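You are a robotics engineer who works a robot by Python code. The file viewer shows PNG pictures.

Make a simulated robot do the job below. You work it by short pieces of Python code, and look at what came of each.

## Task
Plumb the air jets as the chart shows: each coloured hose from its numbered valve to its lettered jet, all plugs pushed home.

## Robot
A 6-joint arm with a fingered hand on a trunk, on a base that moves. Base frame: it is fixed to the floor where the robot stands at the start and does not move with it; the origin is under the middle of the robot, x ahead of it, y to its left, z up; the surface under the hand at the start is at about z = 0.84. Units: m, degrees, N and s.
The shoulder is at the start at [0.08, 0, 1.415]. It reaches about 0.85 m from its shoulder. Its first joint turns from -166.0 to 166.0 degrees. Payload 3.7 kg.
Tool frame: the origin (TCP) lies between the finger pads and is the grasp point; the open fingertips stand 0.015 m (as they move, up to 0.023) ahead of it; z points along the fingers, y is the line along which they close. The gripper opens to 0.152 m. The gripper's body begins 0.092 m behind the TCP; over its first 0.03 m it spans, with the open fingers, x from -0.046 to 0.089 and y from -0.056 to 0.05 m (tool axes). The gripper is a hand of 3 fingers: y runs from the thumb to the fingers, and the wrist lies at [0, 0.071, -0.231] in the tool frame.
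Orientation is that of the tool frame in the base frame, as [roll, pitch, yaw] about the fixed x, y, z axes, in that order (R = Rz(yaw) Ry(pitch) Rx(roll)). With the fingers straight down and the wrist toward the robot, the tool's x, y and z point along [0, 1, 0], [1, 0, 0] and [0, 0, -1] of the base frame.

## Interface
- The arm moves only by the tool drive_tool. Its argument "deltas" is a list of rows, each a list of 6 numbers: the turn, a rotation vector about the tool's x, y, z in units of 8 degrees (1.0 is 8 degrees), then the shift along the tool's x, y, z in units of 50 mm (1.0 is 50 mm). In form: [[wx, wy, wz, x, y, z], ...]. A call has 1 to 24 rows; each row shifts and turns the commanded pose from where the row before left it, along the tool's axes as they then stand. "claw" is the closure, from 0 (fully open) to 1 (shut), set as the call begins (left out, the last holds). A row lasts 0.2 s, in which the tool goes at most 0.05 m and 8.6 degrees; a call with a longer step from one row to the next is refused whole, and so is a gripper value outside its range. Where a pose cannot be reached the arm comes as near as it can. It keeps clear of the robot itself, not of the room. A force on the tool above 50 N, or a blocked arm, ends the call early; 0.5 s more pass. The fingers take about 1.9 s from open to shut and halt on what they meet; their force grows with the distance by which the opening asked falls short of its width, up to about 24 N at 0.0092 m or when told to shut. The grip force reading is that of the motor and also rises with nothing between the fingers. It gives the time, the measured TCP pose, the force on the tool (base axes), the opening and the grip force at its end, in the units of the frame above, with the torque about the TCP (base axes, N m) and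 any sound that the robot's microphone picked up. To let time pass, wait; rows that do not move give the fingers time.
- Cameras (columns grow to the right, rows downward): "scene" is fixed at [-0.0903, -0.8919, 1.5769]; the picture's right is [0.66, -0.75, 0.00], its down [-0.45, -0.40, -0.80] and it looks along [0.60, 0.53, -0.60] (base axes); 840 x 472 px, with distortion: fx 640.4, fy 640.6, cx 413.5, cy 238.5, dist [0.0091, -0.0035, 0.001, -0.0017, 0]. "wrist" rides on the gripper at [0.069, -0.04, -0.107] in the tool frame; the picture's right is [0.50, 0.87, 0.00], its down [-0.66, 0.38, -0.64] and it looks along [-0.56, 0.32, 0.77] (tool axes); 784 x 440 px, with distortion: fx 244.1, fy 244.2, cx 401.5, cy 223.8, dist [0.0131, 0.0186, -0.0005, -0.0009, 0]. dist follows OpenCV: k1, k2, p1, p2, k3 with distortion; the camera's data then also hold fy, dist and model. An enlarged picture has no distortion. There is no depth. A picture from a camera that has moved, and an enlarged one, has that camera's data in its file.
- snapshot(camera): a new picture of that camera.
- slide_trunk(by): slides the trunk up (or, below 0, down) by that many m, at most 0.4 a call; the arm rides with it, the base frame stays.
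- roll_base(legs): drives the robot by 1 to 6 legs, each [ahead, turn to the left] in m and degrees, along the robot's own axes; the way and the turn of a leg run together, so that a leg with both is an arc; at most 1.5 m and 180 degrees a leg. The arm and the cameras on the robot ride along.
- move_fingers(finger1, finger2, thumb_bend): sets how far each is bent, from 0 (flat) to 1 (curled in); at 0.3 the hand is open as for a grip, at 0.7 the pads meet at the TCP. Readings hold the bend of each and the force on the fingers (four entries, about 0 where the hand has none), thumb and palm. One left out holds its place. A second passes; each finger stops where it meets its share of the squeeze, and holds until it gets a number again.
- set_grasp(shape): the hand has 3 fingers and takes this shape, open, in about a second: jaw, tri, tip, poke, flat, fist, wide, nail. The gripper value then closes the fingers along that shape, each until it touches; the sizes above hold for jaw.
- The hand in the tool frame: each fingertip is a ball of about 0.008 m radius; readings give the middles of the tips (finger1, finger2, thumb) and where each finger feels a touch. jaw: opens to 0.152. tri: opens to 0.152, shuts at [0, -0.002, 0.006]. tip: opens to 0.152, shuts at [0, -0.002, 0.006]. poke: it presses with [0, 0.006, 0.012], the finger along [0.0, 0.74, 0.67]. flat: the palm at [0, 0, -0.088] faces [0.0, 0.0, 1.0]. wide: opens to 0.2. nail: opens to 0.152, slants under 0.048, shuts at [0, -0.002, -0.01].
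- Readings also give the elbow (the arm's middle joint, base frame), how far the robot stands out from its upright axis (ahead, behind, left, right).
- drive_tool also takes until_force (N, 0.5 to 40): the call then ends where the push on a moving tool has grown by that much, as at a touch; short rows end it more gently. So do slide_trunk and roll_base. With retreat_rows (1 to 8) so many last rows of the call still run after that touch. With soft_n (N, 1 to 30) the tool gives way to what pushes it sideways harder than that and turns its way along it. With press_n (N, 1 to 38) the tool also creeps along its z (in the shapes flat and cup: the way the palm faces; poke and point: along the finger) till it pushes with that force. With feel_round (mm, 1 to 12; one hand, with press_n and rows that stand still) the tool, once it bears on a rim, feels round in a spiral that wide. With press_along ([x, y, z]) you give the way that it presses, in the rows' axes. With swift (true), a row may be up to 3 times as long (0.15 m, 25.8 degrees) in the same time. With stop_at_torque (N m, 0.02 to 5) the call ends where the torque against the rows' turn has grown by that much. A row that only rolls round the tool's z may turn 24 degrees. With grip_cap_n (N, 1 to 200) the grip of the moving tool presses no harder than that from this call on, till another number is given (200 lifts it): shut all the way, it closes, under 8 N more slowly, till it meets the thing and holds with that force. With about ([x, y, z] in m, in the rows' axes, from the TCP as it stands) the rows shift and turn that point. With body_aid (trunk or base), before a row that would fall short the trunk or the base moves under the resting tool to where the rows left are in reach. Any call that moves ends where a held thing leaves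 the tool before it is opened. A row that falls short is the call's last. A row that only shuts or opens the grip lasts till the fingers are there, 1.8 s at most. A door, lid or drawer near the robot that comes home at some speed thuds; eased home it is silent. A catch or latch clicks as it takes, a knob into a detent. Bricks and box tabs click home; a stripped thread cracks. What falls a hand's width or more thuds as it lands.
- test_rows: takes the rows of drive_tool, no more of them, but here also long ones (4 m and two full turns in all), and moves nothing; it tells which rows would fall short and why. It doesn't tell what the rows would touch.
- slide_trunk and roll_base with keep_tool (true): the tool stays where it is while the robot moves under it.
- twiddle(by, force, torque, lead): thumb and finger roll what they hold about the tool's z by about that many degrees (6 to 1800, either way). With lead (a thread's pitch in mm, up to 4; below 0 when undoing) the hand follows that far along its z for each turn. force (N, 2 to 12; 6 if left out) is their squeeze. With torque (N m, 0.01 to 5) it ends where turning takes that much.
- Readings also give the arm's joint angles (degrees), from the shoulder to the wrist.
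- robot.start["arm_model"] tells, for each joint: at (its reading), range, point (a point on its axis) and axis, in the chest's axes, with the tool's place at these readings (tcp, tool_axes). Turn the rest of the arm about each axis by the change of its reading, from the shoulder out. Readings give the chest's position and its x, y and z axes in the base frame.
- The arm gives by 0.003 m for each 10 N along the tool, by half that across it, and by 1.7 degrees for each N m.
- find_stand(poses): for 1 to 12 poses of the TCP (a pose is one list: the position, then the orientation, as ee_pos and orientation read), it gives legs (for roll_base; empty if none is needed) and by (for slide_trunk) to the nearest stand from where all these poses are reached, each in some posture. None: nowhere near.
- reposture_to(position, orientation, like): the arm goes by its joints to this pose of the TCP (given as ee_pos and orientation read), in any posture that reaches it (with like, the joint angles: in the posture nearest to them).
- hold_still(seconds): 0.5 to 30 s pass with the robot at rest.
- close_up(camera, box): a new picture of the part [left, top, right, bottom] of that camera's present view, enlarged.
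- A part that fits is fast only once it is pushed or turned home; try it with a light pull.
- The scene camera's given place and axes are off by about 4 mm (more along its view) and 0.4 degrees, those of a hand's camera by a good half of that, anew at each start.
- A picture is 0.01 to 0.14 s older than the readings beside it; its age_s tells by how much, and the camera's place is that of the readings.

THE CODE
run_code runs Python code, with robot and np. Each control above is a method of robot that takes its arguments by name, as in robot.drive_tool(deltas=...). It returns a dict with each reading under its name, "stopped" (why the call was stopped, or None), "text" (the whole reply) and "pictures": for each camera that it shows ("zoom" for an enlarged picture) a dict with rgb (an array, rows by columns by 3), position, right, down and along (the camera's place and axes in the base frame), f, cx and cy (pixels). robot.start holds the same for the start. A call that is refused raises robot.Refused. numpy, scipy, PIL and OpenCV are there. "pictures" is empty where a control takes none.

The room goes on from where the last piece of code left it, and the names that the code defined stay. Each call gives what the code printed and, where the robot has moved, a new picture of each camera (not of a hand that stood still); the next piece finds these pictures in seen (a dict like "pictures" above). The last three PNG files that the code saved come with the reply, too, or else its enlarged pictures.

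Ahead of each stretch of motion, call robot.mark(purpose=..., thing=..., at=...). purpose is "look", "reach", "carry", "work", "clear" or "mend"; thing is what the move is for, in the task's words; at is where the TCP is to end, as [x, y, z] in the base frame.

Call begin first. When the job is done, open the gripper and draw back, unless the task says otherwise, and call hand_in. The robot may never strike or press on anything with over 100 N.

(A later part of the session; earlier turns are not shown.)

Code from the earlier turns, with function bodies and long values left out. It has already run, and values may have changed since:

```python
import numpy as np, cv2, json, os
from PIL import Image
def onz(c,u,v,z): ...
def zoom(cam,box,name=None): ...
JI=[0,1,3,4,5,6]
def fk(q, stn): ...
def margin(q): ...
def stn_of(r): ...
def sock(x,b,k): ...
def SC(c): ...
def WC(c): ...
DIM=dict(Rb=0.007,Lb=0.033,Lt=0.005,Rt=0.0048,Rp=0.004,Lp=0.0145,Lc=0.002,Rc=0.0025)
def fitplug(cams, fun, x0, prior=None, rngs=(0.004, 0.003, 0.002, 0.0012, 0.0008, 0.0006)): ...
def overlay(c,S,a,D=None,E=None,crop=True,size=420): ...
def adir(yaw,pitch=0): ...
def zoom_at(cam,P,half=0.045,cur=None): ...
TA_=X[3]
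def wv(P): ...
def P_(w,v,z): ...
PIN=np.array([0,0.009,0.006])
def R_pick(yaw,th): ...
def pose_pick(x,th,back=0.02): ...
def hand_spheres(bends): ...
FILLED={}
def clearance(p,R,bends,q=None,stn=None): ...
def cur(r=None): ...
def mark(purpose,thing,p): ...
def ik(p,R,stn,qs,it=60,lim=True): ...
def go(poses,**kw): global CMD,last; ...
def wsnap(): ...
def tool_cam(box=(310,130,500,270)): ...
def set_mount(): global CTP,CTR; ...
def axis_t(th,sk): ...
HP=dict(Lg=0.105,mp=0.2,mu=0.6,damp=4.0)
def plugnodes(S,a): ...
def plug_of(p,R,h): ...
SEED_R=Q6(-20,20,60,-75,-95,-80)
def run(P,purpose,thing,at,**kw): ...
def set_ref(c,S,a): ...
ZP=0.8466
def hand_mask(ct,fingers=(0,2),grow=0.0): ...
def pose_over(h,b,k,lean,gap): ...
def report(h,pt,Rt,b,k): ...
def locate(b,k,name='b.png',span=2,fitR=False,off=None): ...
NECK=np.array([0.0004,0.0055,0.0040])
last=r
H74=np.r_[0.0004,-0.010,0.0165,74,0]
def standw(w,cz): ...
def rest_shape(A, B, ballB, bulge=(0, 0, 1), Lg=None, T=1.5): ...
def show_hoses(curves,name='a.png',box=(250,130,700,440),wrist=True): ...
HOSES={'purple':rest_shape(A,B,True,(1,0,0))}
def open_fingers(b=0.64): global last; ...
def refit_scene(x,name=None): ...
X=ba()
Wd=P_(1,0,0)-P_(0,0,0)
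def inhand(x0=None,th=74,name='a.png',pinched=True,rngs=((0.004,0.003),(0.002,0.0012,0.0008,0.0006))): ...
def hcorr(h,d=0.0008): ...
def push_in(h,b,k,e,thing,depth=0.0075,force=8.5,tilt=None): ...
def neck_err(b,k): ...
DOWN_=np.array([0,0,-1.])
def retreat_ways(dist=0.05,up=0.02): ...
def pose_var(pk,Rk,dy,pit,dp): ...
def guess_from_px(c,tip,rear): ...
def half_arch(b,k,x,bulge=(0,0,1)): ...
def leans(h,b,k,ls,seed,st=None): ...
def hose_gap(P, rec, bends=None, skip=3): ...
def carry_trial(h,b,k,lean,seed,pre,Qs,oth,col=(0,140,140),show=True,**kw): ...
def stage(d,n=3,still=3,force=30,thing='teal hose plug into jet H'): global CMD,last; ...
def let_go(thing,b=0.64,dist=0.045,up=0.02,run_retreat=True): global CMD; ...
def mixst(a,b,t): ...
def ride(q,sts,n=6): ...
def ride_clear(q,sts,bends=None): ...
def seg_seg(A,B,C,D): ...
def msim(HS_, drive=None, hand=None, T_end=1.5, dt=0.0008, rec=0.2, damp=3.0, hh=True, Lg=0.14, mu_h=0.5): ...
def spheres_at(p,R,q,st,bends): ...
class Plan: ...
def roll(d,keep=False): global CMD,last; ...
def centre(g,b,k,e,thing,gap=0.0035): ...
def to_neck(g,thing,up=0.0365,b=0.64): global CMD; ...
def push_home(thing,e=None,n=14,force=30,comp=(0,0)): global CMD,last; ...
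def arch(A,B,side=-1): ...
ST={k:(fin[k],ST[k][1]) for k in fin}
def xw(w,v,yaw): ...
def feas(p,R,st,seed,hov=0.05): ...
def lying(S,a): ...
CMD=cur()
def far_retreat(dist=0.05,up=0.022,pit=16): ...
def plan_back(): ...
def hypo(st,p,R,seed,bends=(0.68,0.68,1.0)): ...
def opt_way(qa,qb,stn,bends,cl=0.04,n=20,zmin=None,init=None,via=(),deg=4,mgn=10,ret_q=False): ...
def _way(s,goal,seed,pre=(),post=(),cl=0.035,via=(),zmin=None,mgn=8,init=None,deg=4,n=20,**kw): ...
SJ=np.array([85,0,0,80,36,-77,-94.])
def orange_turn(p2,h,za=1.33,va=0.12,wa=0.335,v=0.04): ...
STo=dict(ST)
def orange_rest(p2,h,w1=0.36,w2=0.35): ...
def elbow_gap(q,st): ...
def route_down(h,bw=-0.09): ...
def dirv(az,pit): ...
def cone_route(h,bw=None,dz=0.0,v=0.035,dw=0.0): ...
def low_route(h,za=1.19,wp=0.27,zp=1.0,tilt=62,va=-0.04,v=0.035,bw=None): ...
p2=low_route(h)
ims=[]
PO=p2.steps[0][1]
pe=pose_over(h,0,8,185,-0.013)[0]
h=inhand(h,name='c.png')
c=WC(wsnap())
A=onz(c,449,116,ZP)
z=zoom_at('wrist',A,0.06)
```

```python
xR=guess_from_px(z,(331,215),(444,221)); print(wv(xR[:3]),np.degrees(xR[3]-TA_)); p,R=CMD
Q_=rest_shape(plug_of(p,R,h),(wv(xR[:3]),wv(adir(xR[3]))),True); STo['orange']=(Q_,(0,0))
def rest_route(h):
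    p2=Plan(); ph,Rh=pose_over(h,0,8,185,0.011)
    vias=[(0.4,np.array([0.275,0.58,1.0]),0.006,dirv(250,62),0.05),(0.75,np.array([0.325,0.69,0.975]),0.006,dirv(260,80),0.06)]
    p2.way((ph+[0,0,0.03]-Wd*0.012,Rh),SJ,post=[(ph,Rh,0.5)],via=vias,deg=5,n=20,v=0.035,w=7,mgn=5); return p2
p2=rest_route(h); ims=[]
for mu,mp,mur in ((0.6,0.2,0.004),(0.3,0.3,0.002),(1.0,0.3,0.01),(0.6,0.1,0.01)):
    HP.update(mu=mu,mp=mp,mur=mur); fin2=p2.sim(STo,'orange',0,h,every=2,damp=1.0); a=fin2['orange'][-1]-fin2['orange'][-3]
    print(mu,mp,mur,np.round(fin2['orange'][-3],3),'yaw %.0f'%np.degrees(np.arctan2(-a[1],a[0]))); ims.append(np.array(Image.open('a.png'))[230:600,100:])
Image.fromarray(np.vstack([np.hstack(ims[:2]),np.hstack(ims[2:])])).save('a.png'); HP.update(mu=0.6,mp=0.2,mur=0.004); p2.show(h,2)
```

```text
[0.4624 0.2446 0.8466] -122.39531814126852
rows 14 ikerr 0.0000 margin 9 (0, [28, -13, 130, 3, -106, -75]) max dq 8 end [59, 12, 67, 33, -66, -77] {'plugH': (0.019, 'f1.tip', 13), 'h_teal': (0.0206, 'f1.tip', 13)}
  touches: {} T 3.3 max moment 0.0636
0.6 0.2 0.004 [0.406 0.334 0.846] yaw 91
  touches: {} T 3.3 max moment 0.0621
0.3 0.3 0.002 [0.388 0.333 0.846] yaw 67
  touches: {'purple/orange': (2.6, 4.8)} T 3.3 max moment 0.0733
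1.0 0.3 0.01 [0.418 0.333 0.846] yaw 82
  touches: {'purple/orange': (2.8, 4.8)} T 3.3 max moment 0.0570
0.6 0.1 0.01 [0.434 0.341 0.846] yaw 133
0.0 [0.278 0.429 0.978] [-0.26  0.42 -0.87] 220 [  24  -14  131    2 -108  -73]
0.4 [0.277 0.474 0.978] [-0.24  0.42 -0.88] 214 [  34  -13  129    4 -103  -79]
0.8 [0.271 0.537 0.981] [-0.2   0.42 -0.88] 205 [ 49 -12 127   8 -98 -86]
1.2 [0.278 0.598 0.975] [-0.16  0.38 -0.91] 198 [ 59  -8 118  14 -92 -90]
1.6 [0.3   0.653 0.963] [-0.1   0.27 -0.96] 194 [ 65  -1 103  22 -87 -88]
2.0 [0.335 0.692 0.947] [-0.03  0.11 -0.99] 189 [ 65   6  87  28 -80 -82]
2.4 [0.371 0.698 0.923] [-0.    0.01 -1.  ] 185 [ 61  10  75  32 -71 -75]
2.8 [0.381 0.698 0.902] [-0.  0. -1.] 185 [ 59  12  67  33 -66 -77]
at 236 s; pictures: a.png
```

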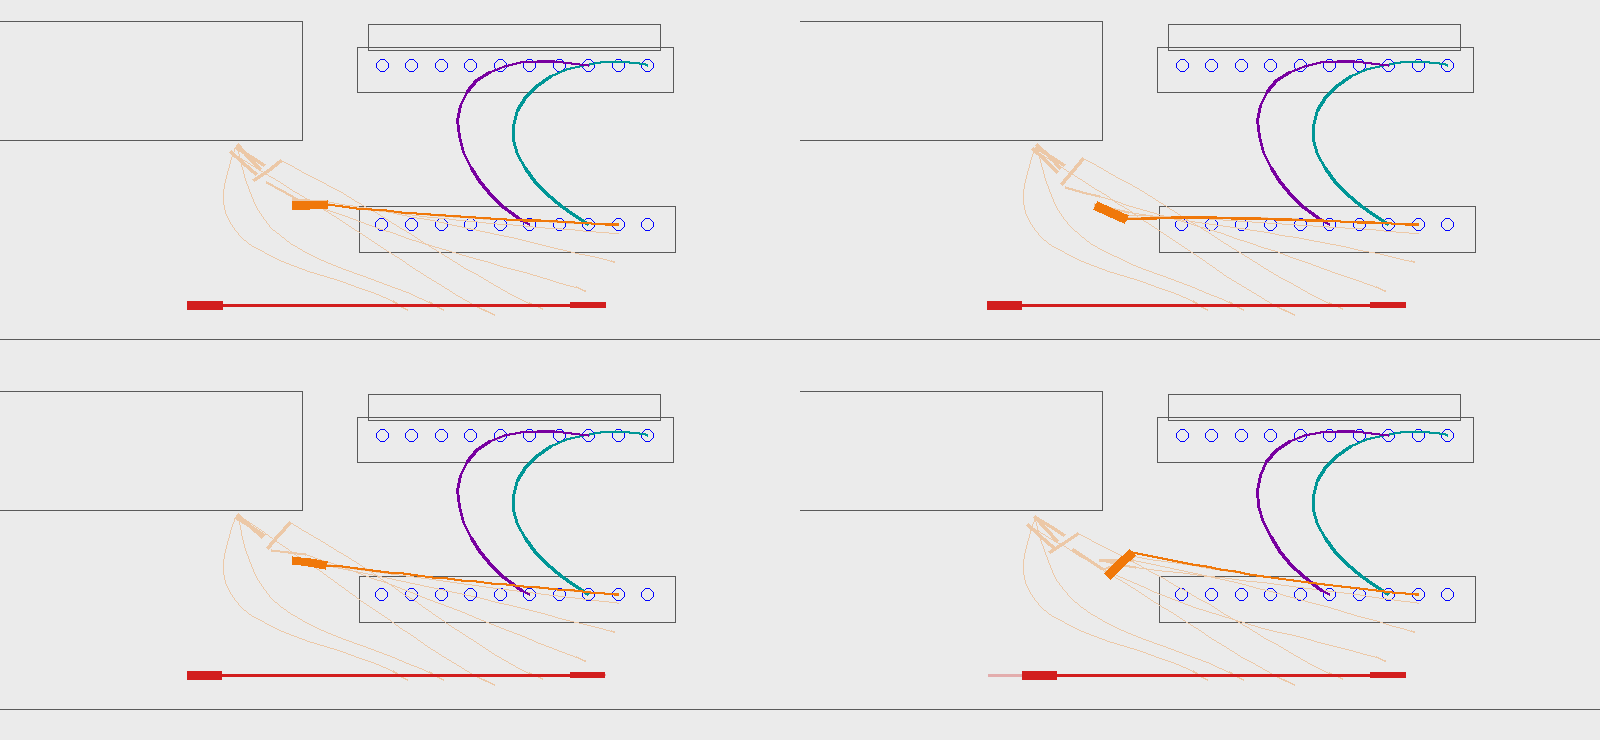

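```python
run(p2.steps[0][1],'carry','orange hose plug to jet I',pe)
h=inhand(h,name='a.png'); pt,Rt=locate(0,8); e=report(hcorr(h),pt,Rt,0,8)
```

```text
err mm [-3.9  0.2  0.8] deg [-0.29 -0.17  0.16]
stopped: None | time_s 239.3 | ee_pos [0.4358, -0.6579, 0.9195] | force [-0.2, 0.0, -0.9] | wrist_torque [-0.04, 0.04, 0.01] | bend [0.69, 0.69, 1.0] | finger forces [10.2, 10.4, 0.1, 0.1, 0.1, 0.0] | joint angles [59.8, 11.3, 0.0, 67.6, 32.7, -65.7, -77.4] | chest position [-0.0447, -0.4129, 1.4648]
   extra: {'touch': [[0.0064, 0.0072, 0.0107], [-0.0063, 0.0071, 0.0087], None], "joints allow a turn about the tool's z of": [60.0, -60.0]}
in hand: shoulder [ 0.0012 -0.0129  0.016 ] theta 74.5 skew 1.5 pinch back 0.0238 x 0.0006 out 0.0038 [96] med 0.108 tipmid 0.0002
locate: n [35, 40, 40] med px 0.07 tool - reading mm (w,v,z) [ 1.6 -0.6  0.1] deg [ 0.13  0.13 -0.08] dR -0.00006
pin tip - socket (w,v,z) mm [-3.3 -0.9 12.1] tilt (w,v) deg [-0.9  1. ]
at 240 s; pictures: scene, wrist, a.png, b.png
```

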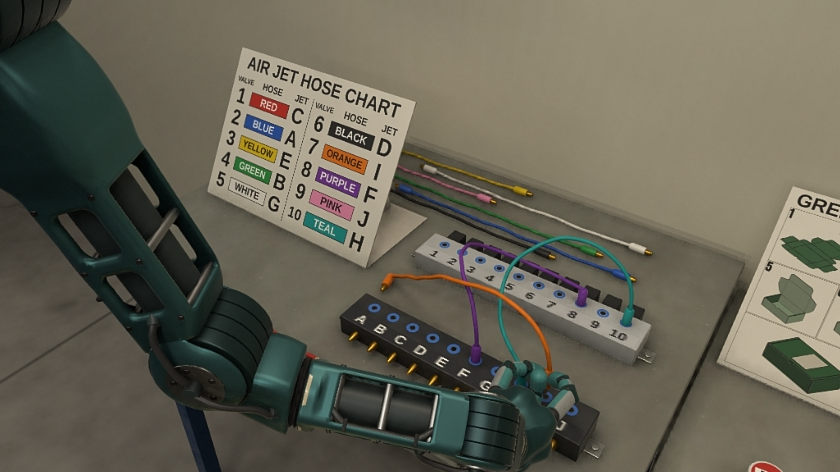

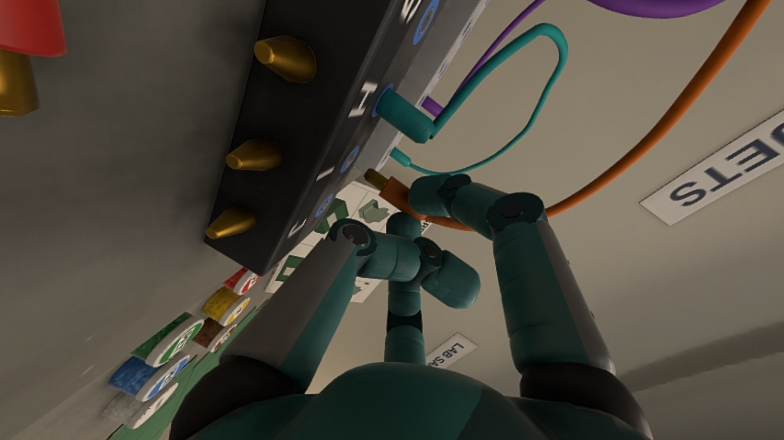

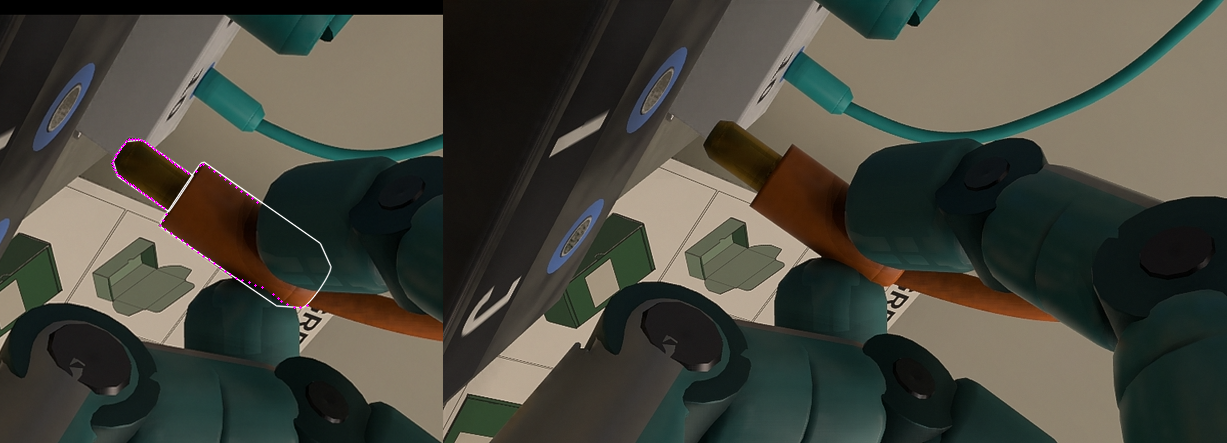

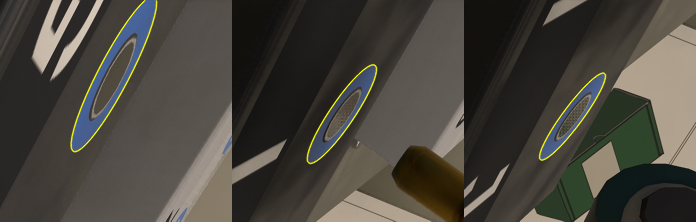

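```python
c=SC(robot.snapshot(camera='scene')['pictures']['scene']); z=zoom_at('scene',onz(c,385,283,ZP),0.05); Image.fromarray(z['rgb']).save('b.png')
x0=guess_from_px(c,(380.5,291),(391,276)); xR=refit_scene(x0,'a.png'); stn=stn_of(last)
for bw in (0.03,0.06,0.09,0.12):
  for sk in (0,-10):
    y=xR.copy(); y[3]+=np.radians(sk); p_,R_=pose_pick(y,74,0.019); st=standw(bw,1.47); o=[]
    for dz in (0,0.02): q,e_=ik(p_+[0,0,dz],R_,st,np.array([5,30,0,35,20,-105,10.]),lim=False); o.append((np.round(q[JI]).astype(int).tolist(),round(e_,3)))
    q,e_=ik(p_,R_,st,np.array([5,30,0,35,20,-105,10.]),lim=False)
    print(bw,sk,o,{k:(round(float(a[0]),3),a[1]) for k,a in clearance(p_,R_,[.64,.64,1],q,st).items() if a[0]<0.03 and k!='table'})
```

```text
scene: [0.4595 0.3623 0.8466] yaw -165.8 [86] 0.052
0.03 0 [([-10, 57, 14, -4, -104, -4], np.float64(0.083)), ([-10, 60, 14, -4, -100, -3], np.float64(0.149))] {'valves': (0.019, 'f2.0'), 'chart': (-0.023, 'wrist'), 'chartfoot': (0.015, 'f1.1')}
0.03 -10 [([-7, 57, 14, 2, -104, 2], np.float64(0.085)), ([-7, 60, 14, 2, -100, 2], np.float64(0.15))] {'valves': (0.025, 'f2.0'), 'chart': (-0.002, 'f1.0'), 'chartfoot': (0.018, 'f1.1')}
0.06 0 [([-11, 54, 14, -3, -99, -3], np.float64(0.1)), ([-11, 46, 14, -4, -112, -4], np.float64(0.034))] {'valves': (0.019, 'f2.0'), 'chart': (-0.023, 'wrist'), 'chartfoot': (0.015, 'f1.1')}
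0.06 -10 [([-8, 54, 14, 2, -99, 2], np.float64(0.101)), ([-8, 46, 14, 3, -112, 3], np.float64(0.038))] {'valves': (0.025, 'f2.0'), 'chart': (-0.002, 'f1.0'), 'chartfoot': (0.018, 'f1.1')}
0.09 0 [([-12, 33, 32, -3, -121, -3], np.float64(0.0)), ([-12, 29, 44, -3, -129, -4], np.float64(0.0))] {'valves': (0.019, 'f2.0'), 'chart': (-0.023, 'wrist'), 'chartfoot': (0.015, 'f1.1')}
0.09 -10 [([-8, 33, 32, 3, -121, 4], np.float64(0.0)), ([-8, 29, 44, 4, -129, 4], np.float64(0.0))] {'valves': (0.025, 'f2.0'), 'chart': (-0.002, 'f1.0'), 'chartfoot': (0.018, 'f1.1')}
0.12 0 [([-13, 23, 49, -3, -129, -3], np.float64(0.0)), ([-13, 22, 57, -3, -135, -3], np.float64(0.0))] {'valves': (0.019, 'f2.0'), 'chart': (-0.023, 'wrist'), 'chartfoot': (0.015, 'f1.1')}
0.12 -10 [([-9, 23, 49, 4, -128, 5], np.float64(0.0)), ([-9, 21, 57, 5, -134, 6], np.float64(0.0))] {'valves': (0.025, 'f2.0'), 'chart': (-0.002, 'f1.0'), 'chartfoot': (0.018, 'f1.1')}
at 240 s; pictures: b.png, a.png
```

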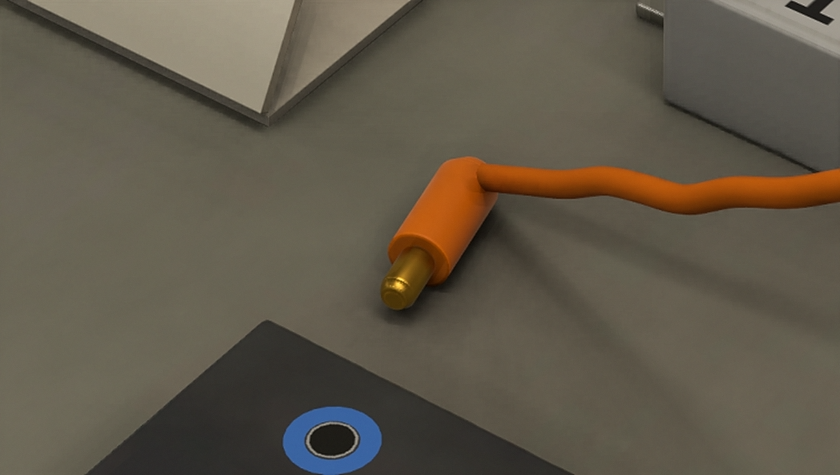

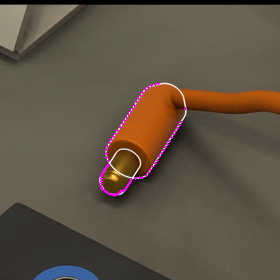

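```python
leans(h,0,8,(185,),SJ)
def inhand_p(h,name='a.png',sig=1.2):
    # single view, with the poorly seen tilt along the view held near the last estimate
    ct,_=tool_cam(); ct['mask']=hand_mask(ct); x=np.array(h,float); f=lambda x:(x[:3],axis_t(x[3],x[4]),DIM)
    xm_=0.5*(last['fingertips'][0][0]+last['fingertips'][1][0]); xc=0.0008 if abs(xm_)<0.0012 else xm_+0.0006; r=h[:3]-CTP; r/=np.linalg.norm(r); a0=axis_t(h[3],h[4])
    def pr(x):
        a=axis_t(x[3],x[4]); c=x[:3]-a*((x[:3]-PIN)@a); return np.array([(c[0]-xc)/0.00015,np.degrees((a-a0)@r)/sig*3])
    for rg in ((0.003,0.002),(0.002,0.0012,0.0008,0.0006)):
        set_ref(ct,*f(x)[:2]); x,info=fitplug([ct],f,x,prior=pr,rngs=rg)
    Image.fromarray(np.hstack([overlay(ct,*f(x),E=info['E'][0],size=443),ct['rgb']])).save(name); a=axis_t(x[3],x[4]); s=(x[:3]-PIN)@a; o=x[:3]-a*s-PIN
    print('in hand: shoulder',x[:3],'theta %.1f skew %.1f'%tuple(x[3:]),'back %.4f out %.4f'%(s,o[1]*np.cos(np.radians(x[3]))+o[2]*np.sin(np.radians(x[3]))),info['n'],'med %.3f'%info['med']); return x
e,pt,Rt=centre(hcorr(h),0,8,e,'orange hose plug to jet I')
h=inhand_p(h,'c.png'); g=hcorr(h,0.0004); e=report(g,pt,Rt,0,8)
if np.hypot(*e[:2])<0.002:
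    r=push_in(h,0,8,e,'orange hose plug into jet I',depth=0.0105,force=7.5)
ct,cw=tool_cam(); Image.fromarray(ct['rgb']).save('a.png')
```

```text
185 [ 60.  14.  59.  36. -61. -81.] 0.0000 54 42 {'table': (0.0279, 'cam'), 'jets': (0.0158, 'f3.1'), 'nozzles': (0.0098, 'f3.0'), 'plugH': (0.0034, 'f1.tip'), 'h_teal': (0.0063, 'f1.tip')}
  err mm [-0.6  1.3  1.5] deg [-0.33  0.03  0.15]
stopped: None | time_s 240.6 | ee_pos [0.4424, -0.6574, 0.9116] | force [0.8, 0.1, -0.3] | wrist_torque [-0.01, 0.02, 0.02] | bend [0.69, 0.69, 1.0] | finger forces [10.2, 10.3, 0.1, 0.1, 0.0, 0.0] | joint angles [59.1, 12.3, 0.0, 64.2, 33.1, -63.5, -78.1] | chest position [-0.0447, -0.4129, 1.4648]
   extra: {'touch': [[0.0057, 0.0071, 0.0114], [-0.0058, 0.0084, 0.009], None], "joints allow a turn about the tool's z of": [50.0, -60.0]}
locate: n [40, 40, 31] med px 0.13 tool - reading mm (w,v,z) [-0.2 -0.9  0.9] deg [ 0.18 -0.02  0.01] dR -0.00008
pin tip - socket (w,v,z) mm [ 1.5 -1.2  4.9] tilt (w,v) deg [-0.9  1. ]
in hand: shoulder [ 0.0013 -0.013   0.0158] theta 74.5 skew 1.4 back 0.0238 out 0.0036 [96] med 0.113
pin tip - socket (w,v,z) mm [ 1.6 -1.1  4.9] tilt (w,v) deg [-1.   1.1]
  err mm [-3.7  0.2  3.2] deg [-0.29 -0.17 -0.14]
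stopped: None | time_s 242.9 | ee_pos [0.4378, -0.6598, 0.8979] | force [-0.1, -0.1, 4.3] | wrist_torque [0.02, -0.07, 0.01] | bend [0.69, 0.69, 1.0] | finger forces [10.2, 9.4, 0.2, 0.0, 0.1, 0.1] | joint angles [59.6, 13.5, 0.0, 59.5, 34.4, -60.7, -80.8] | chest position [-0.046, -0.4122, 1.4646]
   extra: {'touch': [[0.006, 0.008, 0.0104], [-0.0059, 0.0074, 0.0102], None], "joints allow a turn about the tool's z of": [50.0, -50.0]}
  went down mm 13.7 => depth about 8.8
at 243 s; pictures: scene, wrist, b.png, c.png, a.png
```

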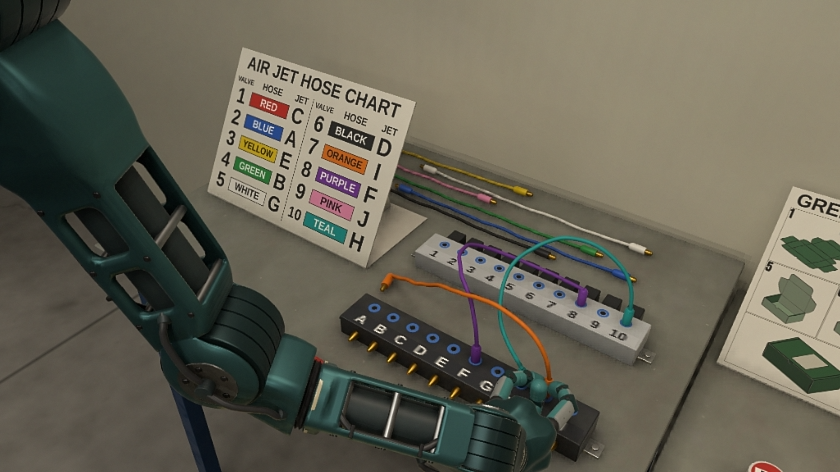

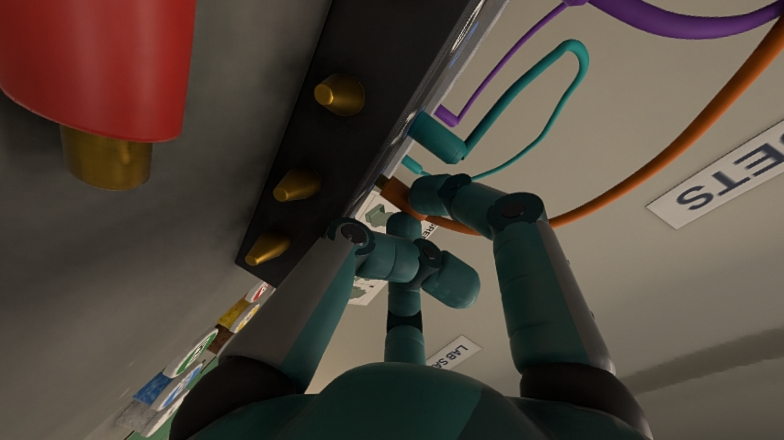

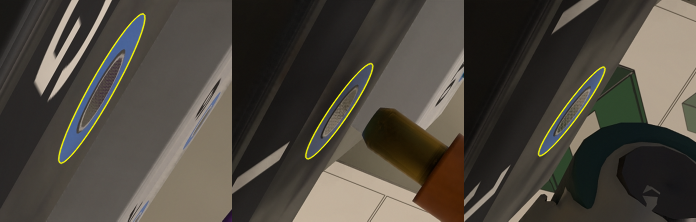

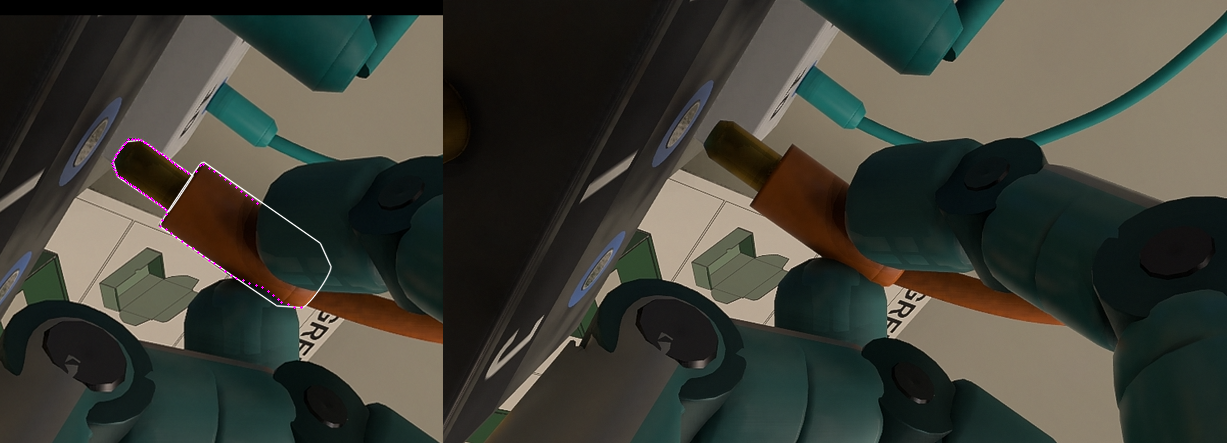

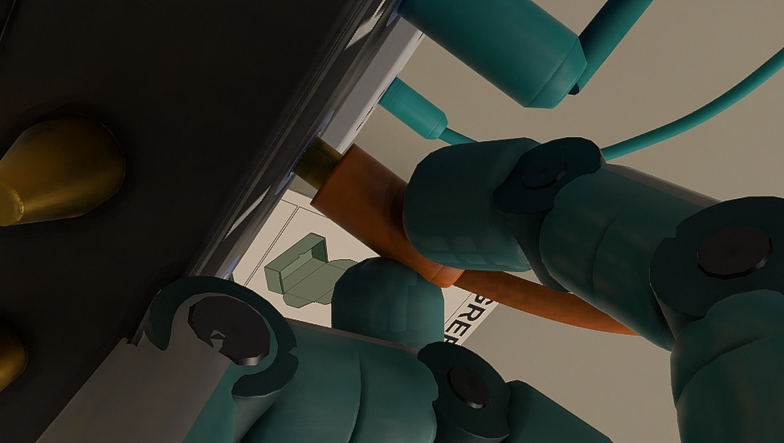

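```python
def to_neck(g,thing,up=0.0365,b=0.64):
    global CMD
    p0,R0=cur(); a0=axis_t(g[3],g[4]); s=(g[:3]-PIN)@a0; c=g[:3]-a0*s; tgt=p0+R0@c+np.array([0,0,up-s+0.0007])
    mark('reach',thing,tgt-R0@NECK); open_fingers(b); CMD=cur(); p,R=CMD; d=tgt-(p+R@NECK); print('  shift (w,v,z) mm',np.round(wv(d)*1000,1))
    go([(p+d*np.array([0.6,0.6,0.35]),R),(p+d*np.array([1,1,0.75]),R),(p+d,R)])
def views(b,k):
    ct,cw=tool_cam(); z=zoom_at('scene',sock(X,b,k)+[0,0,0.03],0.04); Image.fromarray(np.hstack([ct['rgb'],cv2.resize(z['rgb'],(576,443))])).save('a.png')
to_neck(g,'back of the orange plug'); e=neck_err(0,8)
if np.hypot(*e[:2])<0.003 and 0.040<e[2]<0.047:
    r=push_home('orange hose plug into jet I',e,n=15,force=30,comp=(-0.05,-0.25))
views(0,8)
```

```text
stopped: None | time_s 244.1 | ee_pos [0.4385, -0.6591, 0.8976] | force [0.5, 0.6, 0.3] | bend [0.64, 0.64, 1.0] | finger forces [0.0, 0.0, 0.0, 0.1, 0.1, 0.0]
   extra: {'mean force': [0.1, 0.05, 0.82]}
  shift (w,v,z) mm [ 5.2 -0.6 16.5]
  err mm [ 0.5  1.3 -0.3] deg [-0.02  0.1   0.1 ]
stopped: None | time_s 245.1 | ee_pos [0.4442, -0.6567, 0.9138] | force [0.4, -0.1, -0.4] | wrist_torque [-0.03, 0.02, 0.03] | bend [0.64, 0.64, 0.99] | finger forces [0.0, 0.0, 0.1, 0.0, 0.0, 0.1] | joint angles [58.6, 12.3, 0.0, 64.8, 32.8, -63.7, -77.2] | chest position [-0.0447, -0.4129, 1.4649]
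   extra: {"joints allow a turn about the tool's z of": [50.0, -60.0]}
locate: n [37, 34, 34] med px 0.11 tool - reading mm (w,v,z) [ 0.9 -1.2  0.6] deg [ 0.09  0.06 -0.09] dR -0.00008
NECK - socket mm [-0.8 -1.3 40.9]
stopped: None | time_s 246.2 | ee_pos [0.4453, -0.6562, 0.9133] | force [2.0, -1.0, 1.8] | bend [0.71, 0.71, 1.0] | finger forces [0.8, 0.6, 0.0, 0.0, 0.1, 0.0]
   extra: {'mean force': [0.99, -0.33, 0.95], 'touch': [[0.0052, 0.0001, 0.0036], [-0.0035, -0.0018, 0.0047], None]}
  err mm [ 3.7 -4.4 17.3] deg [ 0.   -1.53 -0.13]
stopped: stopped in row 15: the force on the tool changed by as much as was asked; the commanded pose now lies on the row's line, as far along as the tool got | time_s 249.8 | ee_pos [0.4463, -0.6572, 0.9024] | force [-1.8, 1.6, 8.7] | wrist_torque [0.03, -0.02, 0.01] | bend [0.7, 0.7, 1.0] | finger forces [12.2, 9.7, 0.0, 0.0, 0.0, 0.1] | joint angles [58.8, 14.2, 0.0, 58.1, 35.9, -59.2, -81.2] | chest position [-0.0457, -0.4118, 1.4641]
   extra: {'touch': [[0.0064, 0.0026, 0.0045], [-0.0044, 0.0027, 0.0032], None], "joints allow a turn about the tool's z of": [40.0, -50.0], 'heard': 'snap', 'stopped in row 15': "the force on the tool changed by as much as was asked; the commanded pose now lies on the row's line, as far along as the tool got"}
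SOUND: ['heard: snap']
at 250 s; pictures: scene, wrist, b.png, a.png
```

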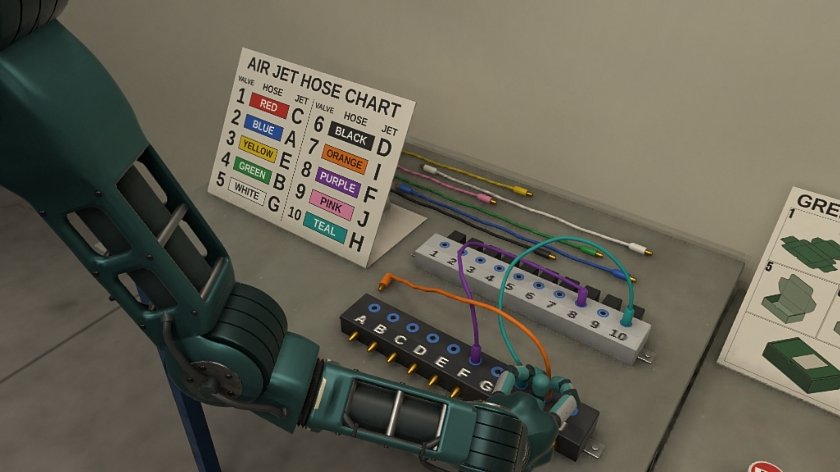

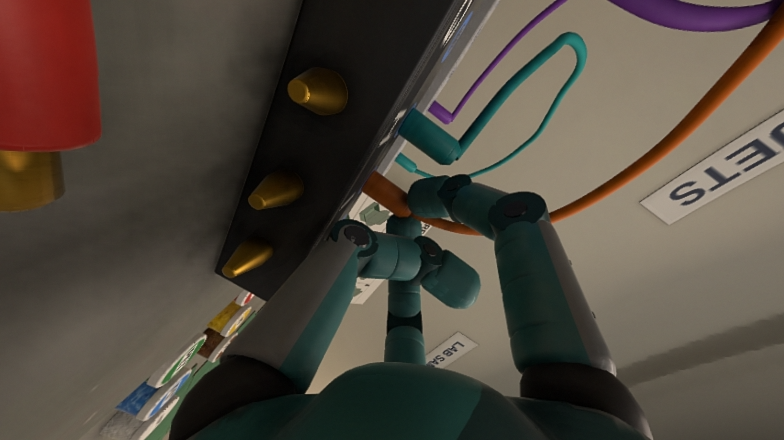

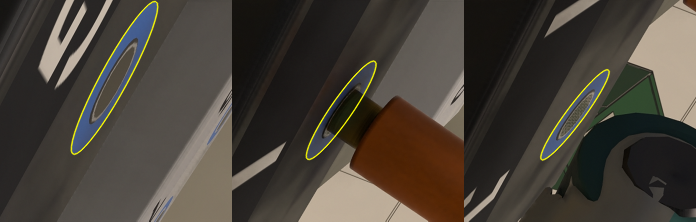

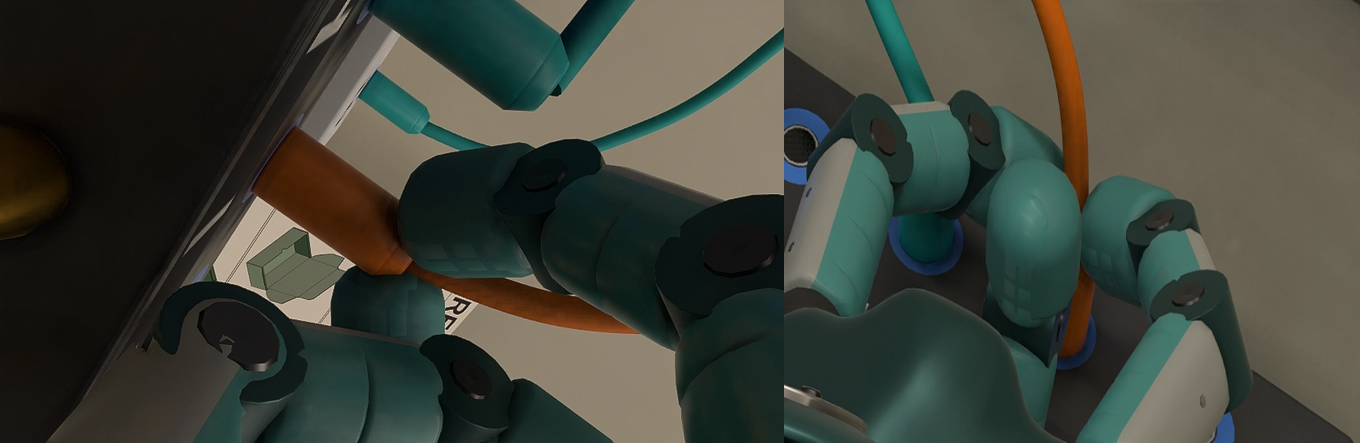

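```python
FILLED[(0,8)]='orange'; let_go('orange hose plug in jet I',run_retreat=False)
xR=refit_scene(xR); SI=wv(sock(X,0,8))
ST['orange']=(half_arch(0,8,xR)+0,(1,1)); Qo=ST['orange'][0]; Qo[4:20,2]+=0.02*np.sin(np.linspace(0,np.pi,16)); fin,_=msim(ST,T_end=2); ST={k:(fin[k],ST[k][1]) for k in fin}; ST['orange']=(fin['orange'],(1,0)); HOSES.update(fin)
show_hoses([(fin[k],(255,255,0)) for k in fin],box=(330,190,700,440),wrist=False)
stn=stn_of(last); Sq=np.array([0,25,0,55,0,-95,0.])
for bw in (0.0,0.03,0.06):
  st=standw(bw,1.465)
  for th,az,wp,vp in ((100,194,0.475,0.359),(106,190,0.475,0.359),(92,160,0.468,0.366),(82,130,0.462,0.372),(74,104,0.458,0.376)):
    R_=R_pick(TA_+np.radians(az),th); p_=P_(wp,vp,ZP+0.004)-R_@PIN; o=[]
    for dz in (0,0.04): q,e_=ik(p_+[0,0,dz],R_,st,Sq,lim=False); o.append((np.round(q[JI]).astype(int).tolist(),round(float(e_),3)))
    q,e_=ik(p_,R_,st,Sq,lim=False)
    print(bw,th,az,o[0],o[1][0][4],{k:(round(float(a[0]),3),a[1]) for k,a in clearance(p_,R_,[.64,.64,1],q,st).items() if a[0]<0.025 and k!='table'})
```

```text
err mm [-0.5  0.  -4.4] deg [ 0.12  0.43 -0.12]
stopped: None | time_s 250.7 | ee_pos [0.4458, -0.6572, 0.9028] | force [-3.1, 0.4, 0.1] | wrist_torque [-0.05, 0.01, -0.01] | bend [0.7, 0.7, 1.0] | finger forces [10.4, 8.7, 0.1, 0.0, 0.1, 0.1] | joint angles [58.7, 13.8, 0.0, 59.3, 35.2, -60.1, -80.2] | chest position [-0.0448, -0.4128, 1.4639]
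   extra: {'touch': [[0.005, 0.0024, 0.0037], [-0.0053, 0.0024, 0.0022], None], "joints allow a turn about the tool's z of": [50.0, -50.0]}
stopped: None | time_s 251.9 | ee_pos [0.4484, -0.6586, 0.9048] | force [0.6, -0.4, 0.2] | bend [0.64, 0.64, 1.0] | finger forces [0.0, 0.0, 0.1, 0.1, 0.0, 0.1]
   extra: {'mean force': [-0.42, 0.21, 0.12]}
scene: [0.457  0.3679 0.8466] yaw -187.9 [17] 0.140
  touches: {'purple/orange': (0.3, 0.5)} T 0.0 
0.0 100 194 ([-8, 22, 60, -4, -112, -7], 0.0) -122 {'jets': (0.023, 'f3.0'), 'chart': (0.021, 'f1.1'), 'chartfoot': (0.024, 'f1.1'), 'h_orange': (-0.009, 'f2.tip')}
0.0 106 190 ([-8, 17, 69, -1, -110, -3], 0.0) -119 {'jets': (0.017, 'f3.0'), 'chart': (0.022, 'f1.1'), 'chartfoot': (0.025, 'f1.1'), 'h_orange': (-0.009, 'f2.tip')}
0.0 92 160 ([-4, 28, 50, 15, -113, 25], 0.0) -123 {'chart': (0.017, 'f1.0'), 'h_orange': (-0.005, 'f2.1')}
0.0 82 130 ([4, 31, 41, 34, -107, 45], 0.0) -117 {'h_orange': (-0.002, 'f1.tip')}
0.0 74 104 ([11, 25, 48, 49, -101, 61], 0.0) -108 {'jets': (0.012, 'f2.1'), 'h_purple': (0.013, 'flange'), 'h_orange': (-0.008, 'f1.tip')}
0.03 100 194 ([-9, 16, 70, -3, -116, -7], 0.0) -125 {'jets': (0.023, 'f3.0'), 'chart': (0.021, 'f1.1'), 'chartfoot': (0.024, 'f1.1'), 'h_orange': (-0.009, 'f2.tip')}
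0.03 106 190 ([-9, 11, 77, -1, -112, -2], 0.0) -121 {'jets': (0.017, 'f3.0'), 'chart': (0.022, 'f1.1'), 'chartfoot': (0.025, 'f1.1'), 'h_orange': (-0.009, 'f2.tip')}
0.03 92 160 ([-4, 21, 62, 16, -117, 26], 0.0) -126 {'chart': (0.017, 'f1.0'), 'h_orange': (-0.005, 'f2.1')}
0.03 82 130 ([4, 23, 55, 35, -112, 48], 0.0) -120 {'h_orange': (-0.002, 'f1.tip')}
0.03 74 104 ([12, 18, 59, 50, -104, 64], 0.0) -111 {'jets': (0.012, 'f2.1'), 'h_purple': (0.013, 'flange'), 'h_orange': (-0.008, 'f1.tip')}
0.06 100 194 ([-10, 11, 78, -3, -118, -6], 0.0) -127 {'jets': (0.023, 'f3.0'), 'chart': (0.021, 'f1.1'), 'chartfoot': (0.024, 'f1.1'), 'h_orange': (-0.009, 'f2.tip')}
0.06 106 190 ([-9, 6, 84, -1, -114, -2], 0.0) -123 {'jets': (0.017, 'f3.0'), 'chart': (0.022, 'f1.1'), 'chartfoot': (0.025, 'f1.1'), 'h_orange': (-0.009, 'f2.tip')}
0.06 92 160 ([-5, 15, 71, 17, -120, 28], 0.0) -129 {'chart': (0.017, 'f1.0'), 'h_orange': (-0.005, 'f2.1')}
0.06 82 130 ([4, 16, 66, 35, -115, 51], 0.0) -123 {'h_orange': (-0.002, 'f1.tip')}
0.06 74 104 ([13, 12, 68, 50, -107, 65], 0.0) -113 {'jets': (0.012, 'f2.1'), 'h_purple': (0.013, 'flange'), 'h_orange': (-0.008, 'f1.tip')}
at 252 s; pictures: scene, wrist, a.png
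```

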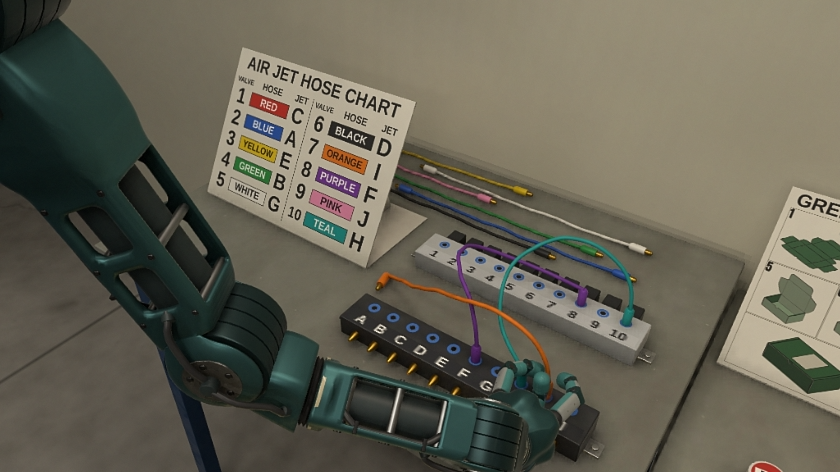

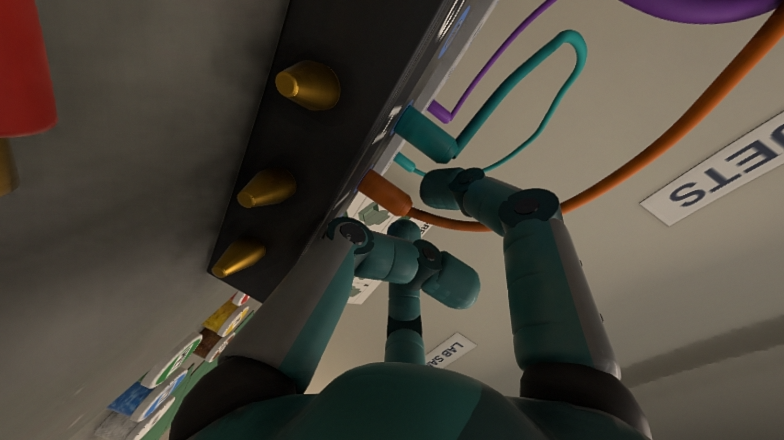

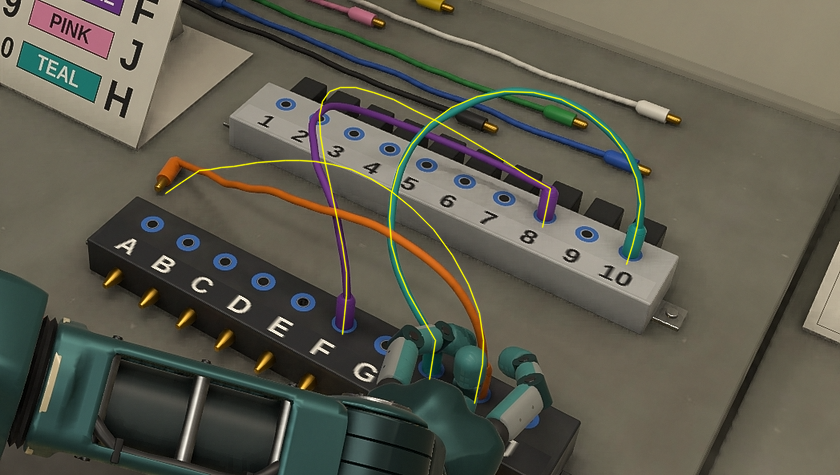

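```python
z=zoom('scene',(440,265,560,345)); z2=zoom('wrist',(500,0,784,200)); Image.fromarray(np.hstack([cv2.resize(z['rgb'],(750,500)),cv2.resize(z2['rgb'],(710,500))])).save('b.png')
c=SC(robot.snapshot(camera='scene')['pictures']['scene']); x0=guess_from_px(c,(377,290.5),(387.5,275.5)); xR=refit_scene(x0,'a.png')
```

```text
scene: [0.4568 0.3542 0.8466] yaw -167.2 [86] 0.051
at 252 s; pictures: b.png, a.png
```

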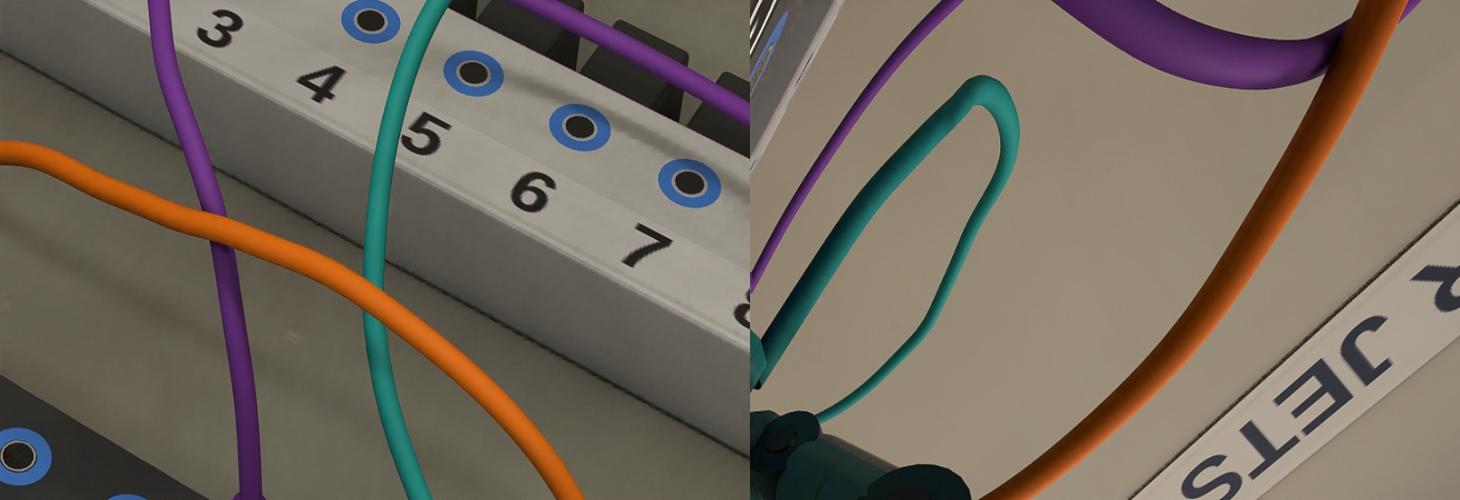

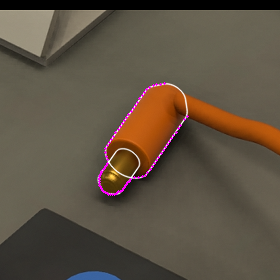

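```python
print({b:round(2*hand_spheres([b,b,1])[0][9][0],4) for b in (0.56,0.58,0.6,0.62,0.64)},{b:np.round(hand_spheres([b,b,1])[0][9][:3],4).tolist() for b in (0.58,0.6)})
# orange as seen: round the near side of the purple leg, low
a0=plugnodes(SI,DOWN_); b0=plugnodes(wv(xR[:3]),wv(adir(xR[3])))[::-1]
from scipy.interpolate import CubicSpline
def through(a0,mid,b0):
    K=np.vstack([a0[2],mid,b0[0]]); s=np.r_[0,np.cumsum(np.linalg.norm(np.diff(K,axis=0),axis=1))]; C=CubicSpline(s,K)(np.linspace(0,s[-1],300)); s=np.r_[0,np.cumsum(np.linalg.norm(np.diff(C,axis=0),axis=1))]; print('len %.3f'%s[-1])
    return np.vstack([a0[:2],np.stack([np.interp(np.linspace(0,s[-1],21),s,C[:,j]) for j in range(3)],1),b0[1:]])
Qo=through(a0,np.array([[0.381,0.69,0.945],[0.378,0.64,0.978],[0.381,0.57,0.955],[0.42,0.46,0.885]]),b0)
ST['orange']=(Qo,(1,1)); fin,_=msim(ST,T_end=2); ST={k:(fin[k],ST[k][1]) for k in fin}; ST['orange']=(fin['orange'],(1,0)); HOSES.update(fin)
show_hoses([(fin[k],(255,255,0)) for k in fin],box=(330,190,700,440),wrist=False); print(np.round(fin['orange'][14:],3))
```

```text
{0.56: np.float64(0.058), 0.58: np.float64(0.0528), 0.6: np.float64(0.0476), 0.62: np.float64(0.0407), 0.64: np.float64(0.0338)} {0.58: [0.0264, 0.0153, 0.0074], 0.6: [0.0238, 0.0138, 0.007]}
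len 0.450
  touches: {'purple/orange': (0.0, 2.0)} T 0.0 
[[0.413 0.486 0.923]
 [0.42  0.468 0.912]
 [0.428 0.451 0.901]
 [0.437 0.434 0.891]
 [0.446 0.417 0.881]
 [0.456 0.4   0.872]
 [0.466 0.382 0.863]
 [0.476 0.365 0.855]
 [0.486 0.348 0.847]
 [0.465 0.352 0.847]
 [0.444 0.357 0.847]]
at 252 s; pictures: a.png
```

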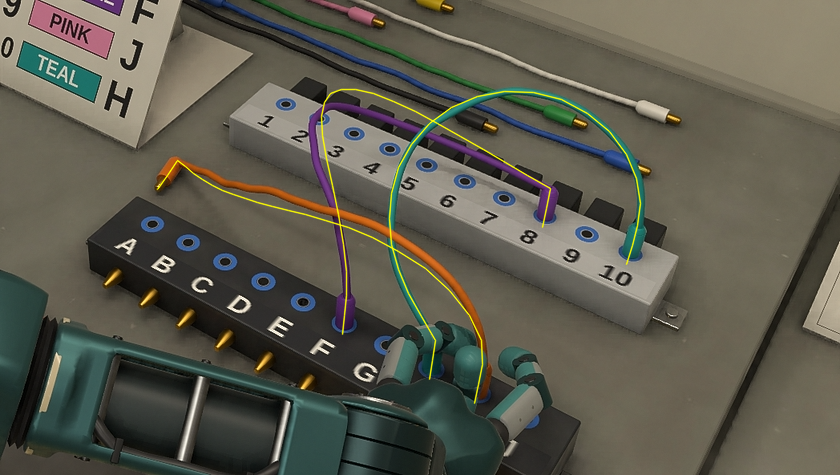

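```python
def tipc(b): return np.r_[0,hand_spheres([b,b,1])[0][9][1:3]]
def forkpose(w,v,z,az,th,b=0.6):
    R_=R_pick(TA_+np.radians(az),th); return P_(w,v,z)-R_@tipc(b),R_
CMD=cur(); B6=[0.6,0.6,1.0]; ZF=ZP+0.006
def plan_fork():
    pl=Plan([.64,.64,1]); qT=np.array([22,0,0,108,15,-98,-25.]); pT,RT=fk(qT,pl.st)[:2]; print(wv(pT),wv(RT[:,2]))
    pl.way((pT,RT),qT,pre=retreat_ways(0.045,0.025),cl=0.035,v=0.048,w=8.2).roll(-0.025); pl.bends=B6
    pl.way(forkpose(0.466,0.351,ZF+0.035,152,112),np.array([0,25,0,55,10,-105,25.]),post=[forkpose(0.466,0.351,ZF,152,104)+(0.4,)],cl=0.03,mgn=4)
    pl.arm([forkpose(0.452,0.336,ZF,118,88),forkpose(0.434,0.324,ZF,80,76)],v=0.012,w=6)
    return pl
Ho=HOSES.pop('orange'); HOSES['orange']=Ho[:17]; pl=plan_fork(); HOSES['orange']=Ho; ims=[]
for mu,mp,mur in ((0.6,0.2,0.004),(0.3,0.3,0.002)):
    HP.update(mu=mu,mp=mp,mur=mur); fin2=pl.sim(ST,every=2,damp=2.0); a=fin2['orange'][-1]-fin2['orange'][-3]
    print(mu,mp,mur,np.round(fin2['orange'][-3],3),'yaw %.0f'%np.degrees(np.arctan2(-a[1],a[0]))); ims.append(np.array(Image.open('a.png'))[230:600,100:])
Image.fromarray(np.vstack(ims)).save('a.png'); HP.update(mu=0.6,mp=0.2,mur=0.004); pl.show(H74,2); print(pl.ok)
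```

```text
[0.4111 0.4759 0.9837] [ 0.8093 -0.1798 -0.5592]
rows 9 ikerr 0.0000 margin 17 (8, [22, 0, 108, 15, -98, -25]) max dq 12 end [22, 0, 108, 15, -98, -25] {'nozzles': (0.024, 'f3.0', 0), 'plugH': (0.0135, 'f1.tip', 0), 'plugI': (0.0083, 'f1.tip', 0), 'h_teal': (0.0156, 'f1.tip', 0), 'h_purple': (0.0111, 'f2.1', 8), 'h_orange': (0.0044, 'f1.tip', 0)}
ride {'h_purple': (-0.01, 'f2.tip')} 
rows 11 ikerr 0.0000 margin 5 (5, [-5, 9, 93, 9, -110, 26]) max dq 10 end [-9, 21, 63, 16, -105, 37] {'table': (0.0055, 'f1.tip', 10), 'chart': (0.008, 'f1.1', 10), 'chartfoot': (0.0177, 'f1.tip', 10), 'h_purple': (0.0068, 'f2.tip', 0)}
rows 14 ikerr 0.0000 margin 10 (0, [-8, 22, 62, 18, -105, 40]) max dq 4 end [4, 12, 71, 55, -81, 87] {'table': (0.005, 'f2.tip', 3), 'jets': (0.0055, 'f2.1', 7), 'chart': (0.0078, 'f1.1', 0), 'chartfoot': (0.0172, 'f1.tip', 5)}
  touches: {'purple/orange': (0.0, 11.6), 'purple/f2.1': (2.7, 2.9), 'purple/f2.tip': (2.9, 4.1), 'orange/f2.1': (6.2, 7.0), 'orange/f2.tip': (7.3, 7.9)} T 10.1 
0.6 0.2 0.004 [0.486 0.351 0.846] yaw 168
  touches: {'purple/orange': (0.0, 11.6), 'purple/f2.1': (2.7, 2.9), 'purple/f2.tip': (2.9, 4.1), 'orange/f2.1': (6.2, 7.0), 'orange/f2.tip': (7.3, 7.9)} T 10.1 
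0.3 0.3 0.002 [0.486 0.351 0.846] yaw 168
0.0 [0.392 0.7   0.891] [ 0.02  0.05 -1.  ] 185 [ 59  14  60  35 -60 -80]
0.4 [0.352 0.691 0.913] [ 0.    0.04 -1.  ] 185 [ 63   7  75  33 -70 -78]
0.8 [0.331 0.62  0.937] [-0.12 -0.03 -0.99] 188 [ 59  -3  97  26 -85 -66]
1.2 [0.345 0.536 0.956] [-0.23 -0.08 -0.97] 191 [ 44  -9 111  21 -93 -48]
1.6 [0.396 0.48  0.966] [-0.3  -0.1  -0.95] 192 [ 25  -4 111  16 -97 -28]
2.3 [0.419 0.472 0.966] [-0.33 -0.1  -0.94] 193 [ 22   0 108  15 -98 -25]
2.7 [0.428 0.472 0.966] [-0.33 -0.1  -0.94] 193 [ 22   0 108  15 -98 -25]
3.0 [0.449 0.472 0.966] [-0.33 -0.1  -0.94] 193 [ 22   0 108  15 -98 -25]
3.4 [0.471 0.473 0.966] [-0.33 -0.1  -0.94] 193 [ 22   0 108  15 -98 -25]
3.7 [0.48  0.473 0.966] [-0.33 -0.1  -0.94] 193 [ 22   0 108  15 -98 -25]
4.3 [0.485 0.463 0.982] [-0.35 -0.11 -0.93] 192 [  20    1  111   14 -102  -21]
4.7 [0.488 0.419 0.978] [-0.46 -0.17 -0.87] 187 [   8    4  110   11 -109   -2]
5.1 [0.473 0.386 0.925] [-0.59 -0.25 -0.77] 177 [  -2    7  100    9 -110   17]
5.5 [0.458 0.36  0.886] [-0.67 -0.33 -0.66] 162 [  -8   12   87   10 -110   34]
5.9 [0.449 0.342 0.855] [-0.73 -0.39 -0.56] 152 [ -10   18   73   14 -107   40]
6.3 [0.448 0.341 0.838] [-0.76 -0.41 -0.5 ] 152 [  -9   21   63   16 -105   37]
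7.0 [0.447 0.339 0.838] [-0.75 -0.46 -0.48] 151 [  -8   22   62   18 -105   40]
7.4 [0.445 0.331 0.84 ] [-0.68 -0.61 -0.4 ] 147 [  -7   24   59   24 -104   48]
7.8 [0.443 0.322 0.842] [-0.58 -0.75 -0.32] 149 [  -5   25   56   31 -101   56]
8.2 [0.441 0.314 0.844] [-0.44 -0.87 -0.24] 287 [ -2  24  55  38 -99  64]
8.6 [0.44  0.309 0.846] [-0.26 -0.95 -0.17] 277 [  0  21  60  44 -94  72]
9.0 [0.439 0.304 0.847] [-0.07 -0.99 -0.11] 268 [  2  17  65  49 -89  79]
9.4 [0.439 0.3   0.849] [ 0.12 -0.99 -0.05] 262 [  3  13  69  53 -83  85]
10.1 [0.439 0.299 0.849] [ 0.17 -0.98 -0.03] 260 [  4  12  71  55 -81  87]
True
at 252 s; pictures: a.png
```

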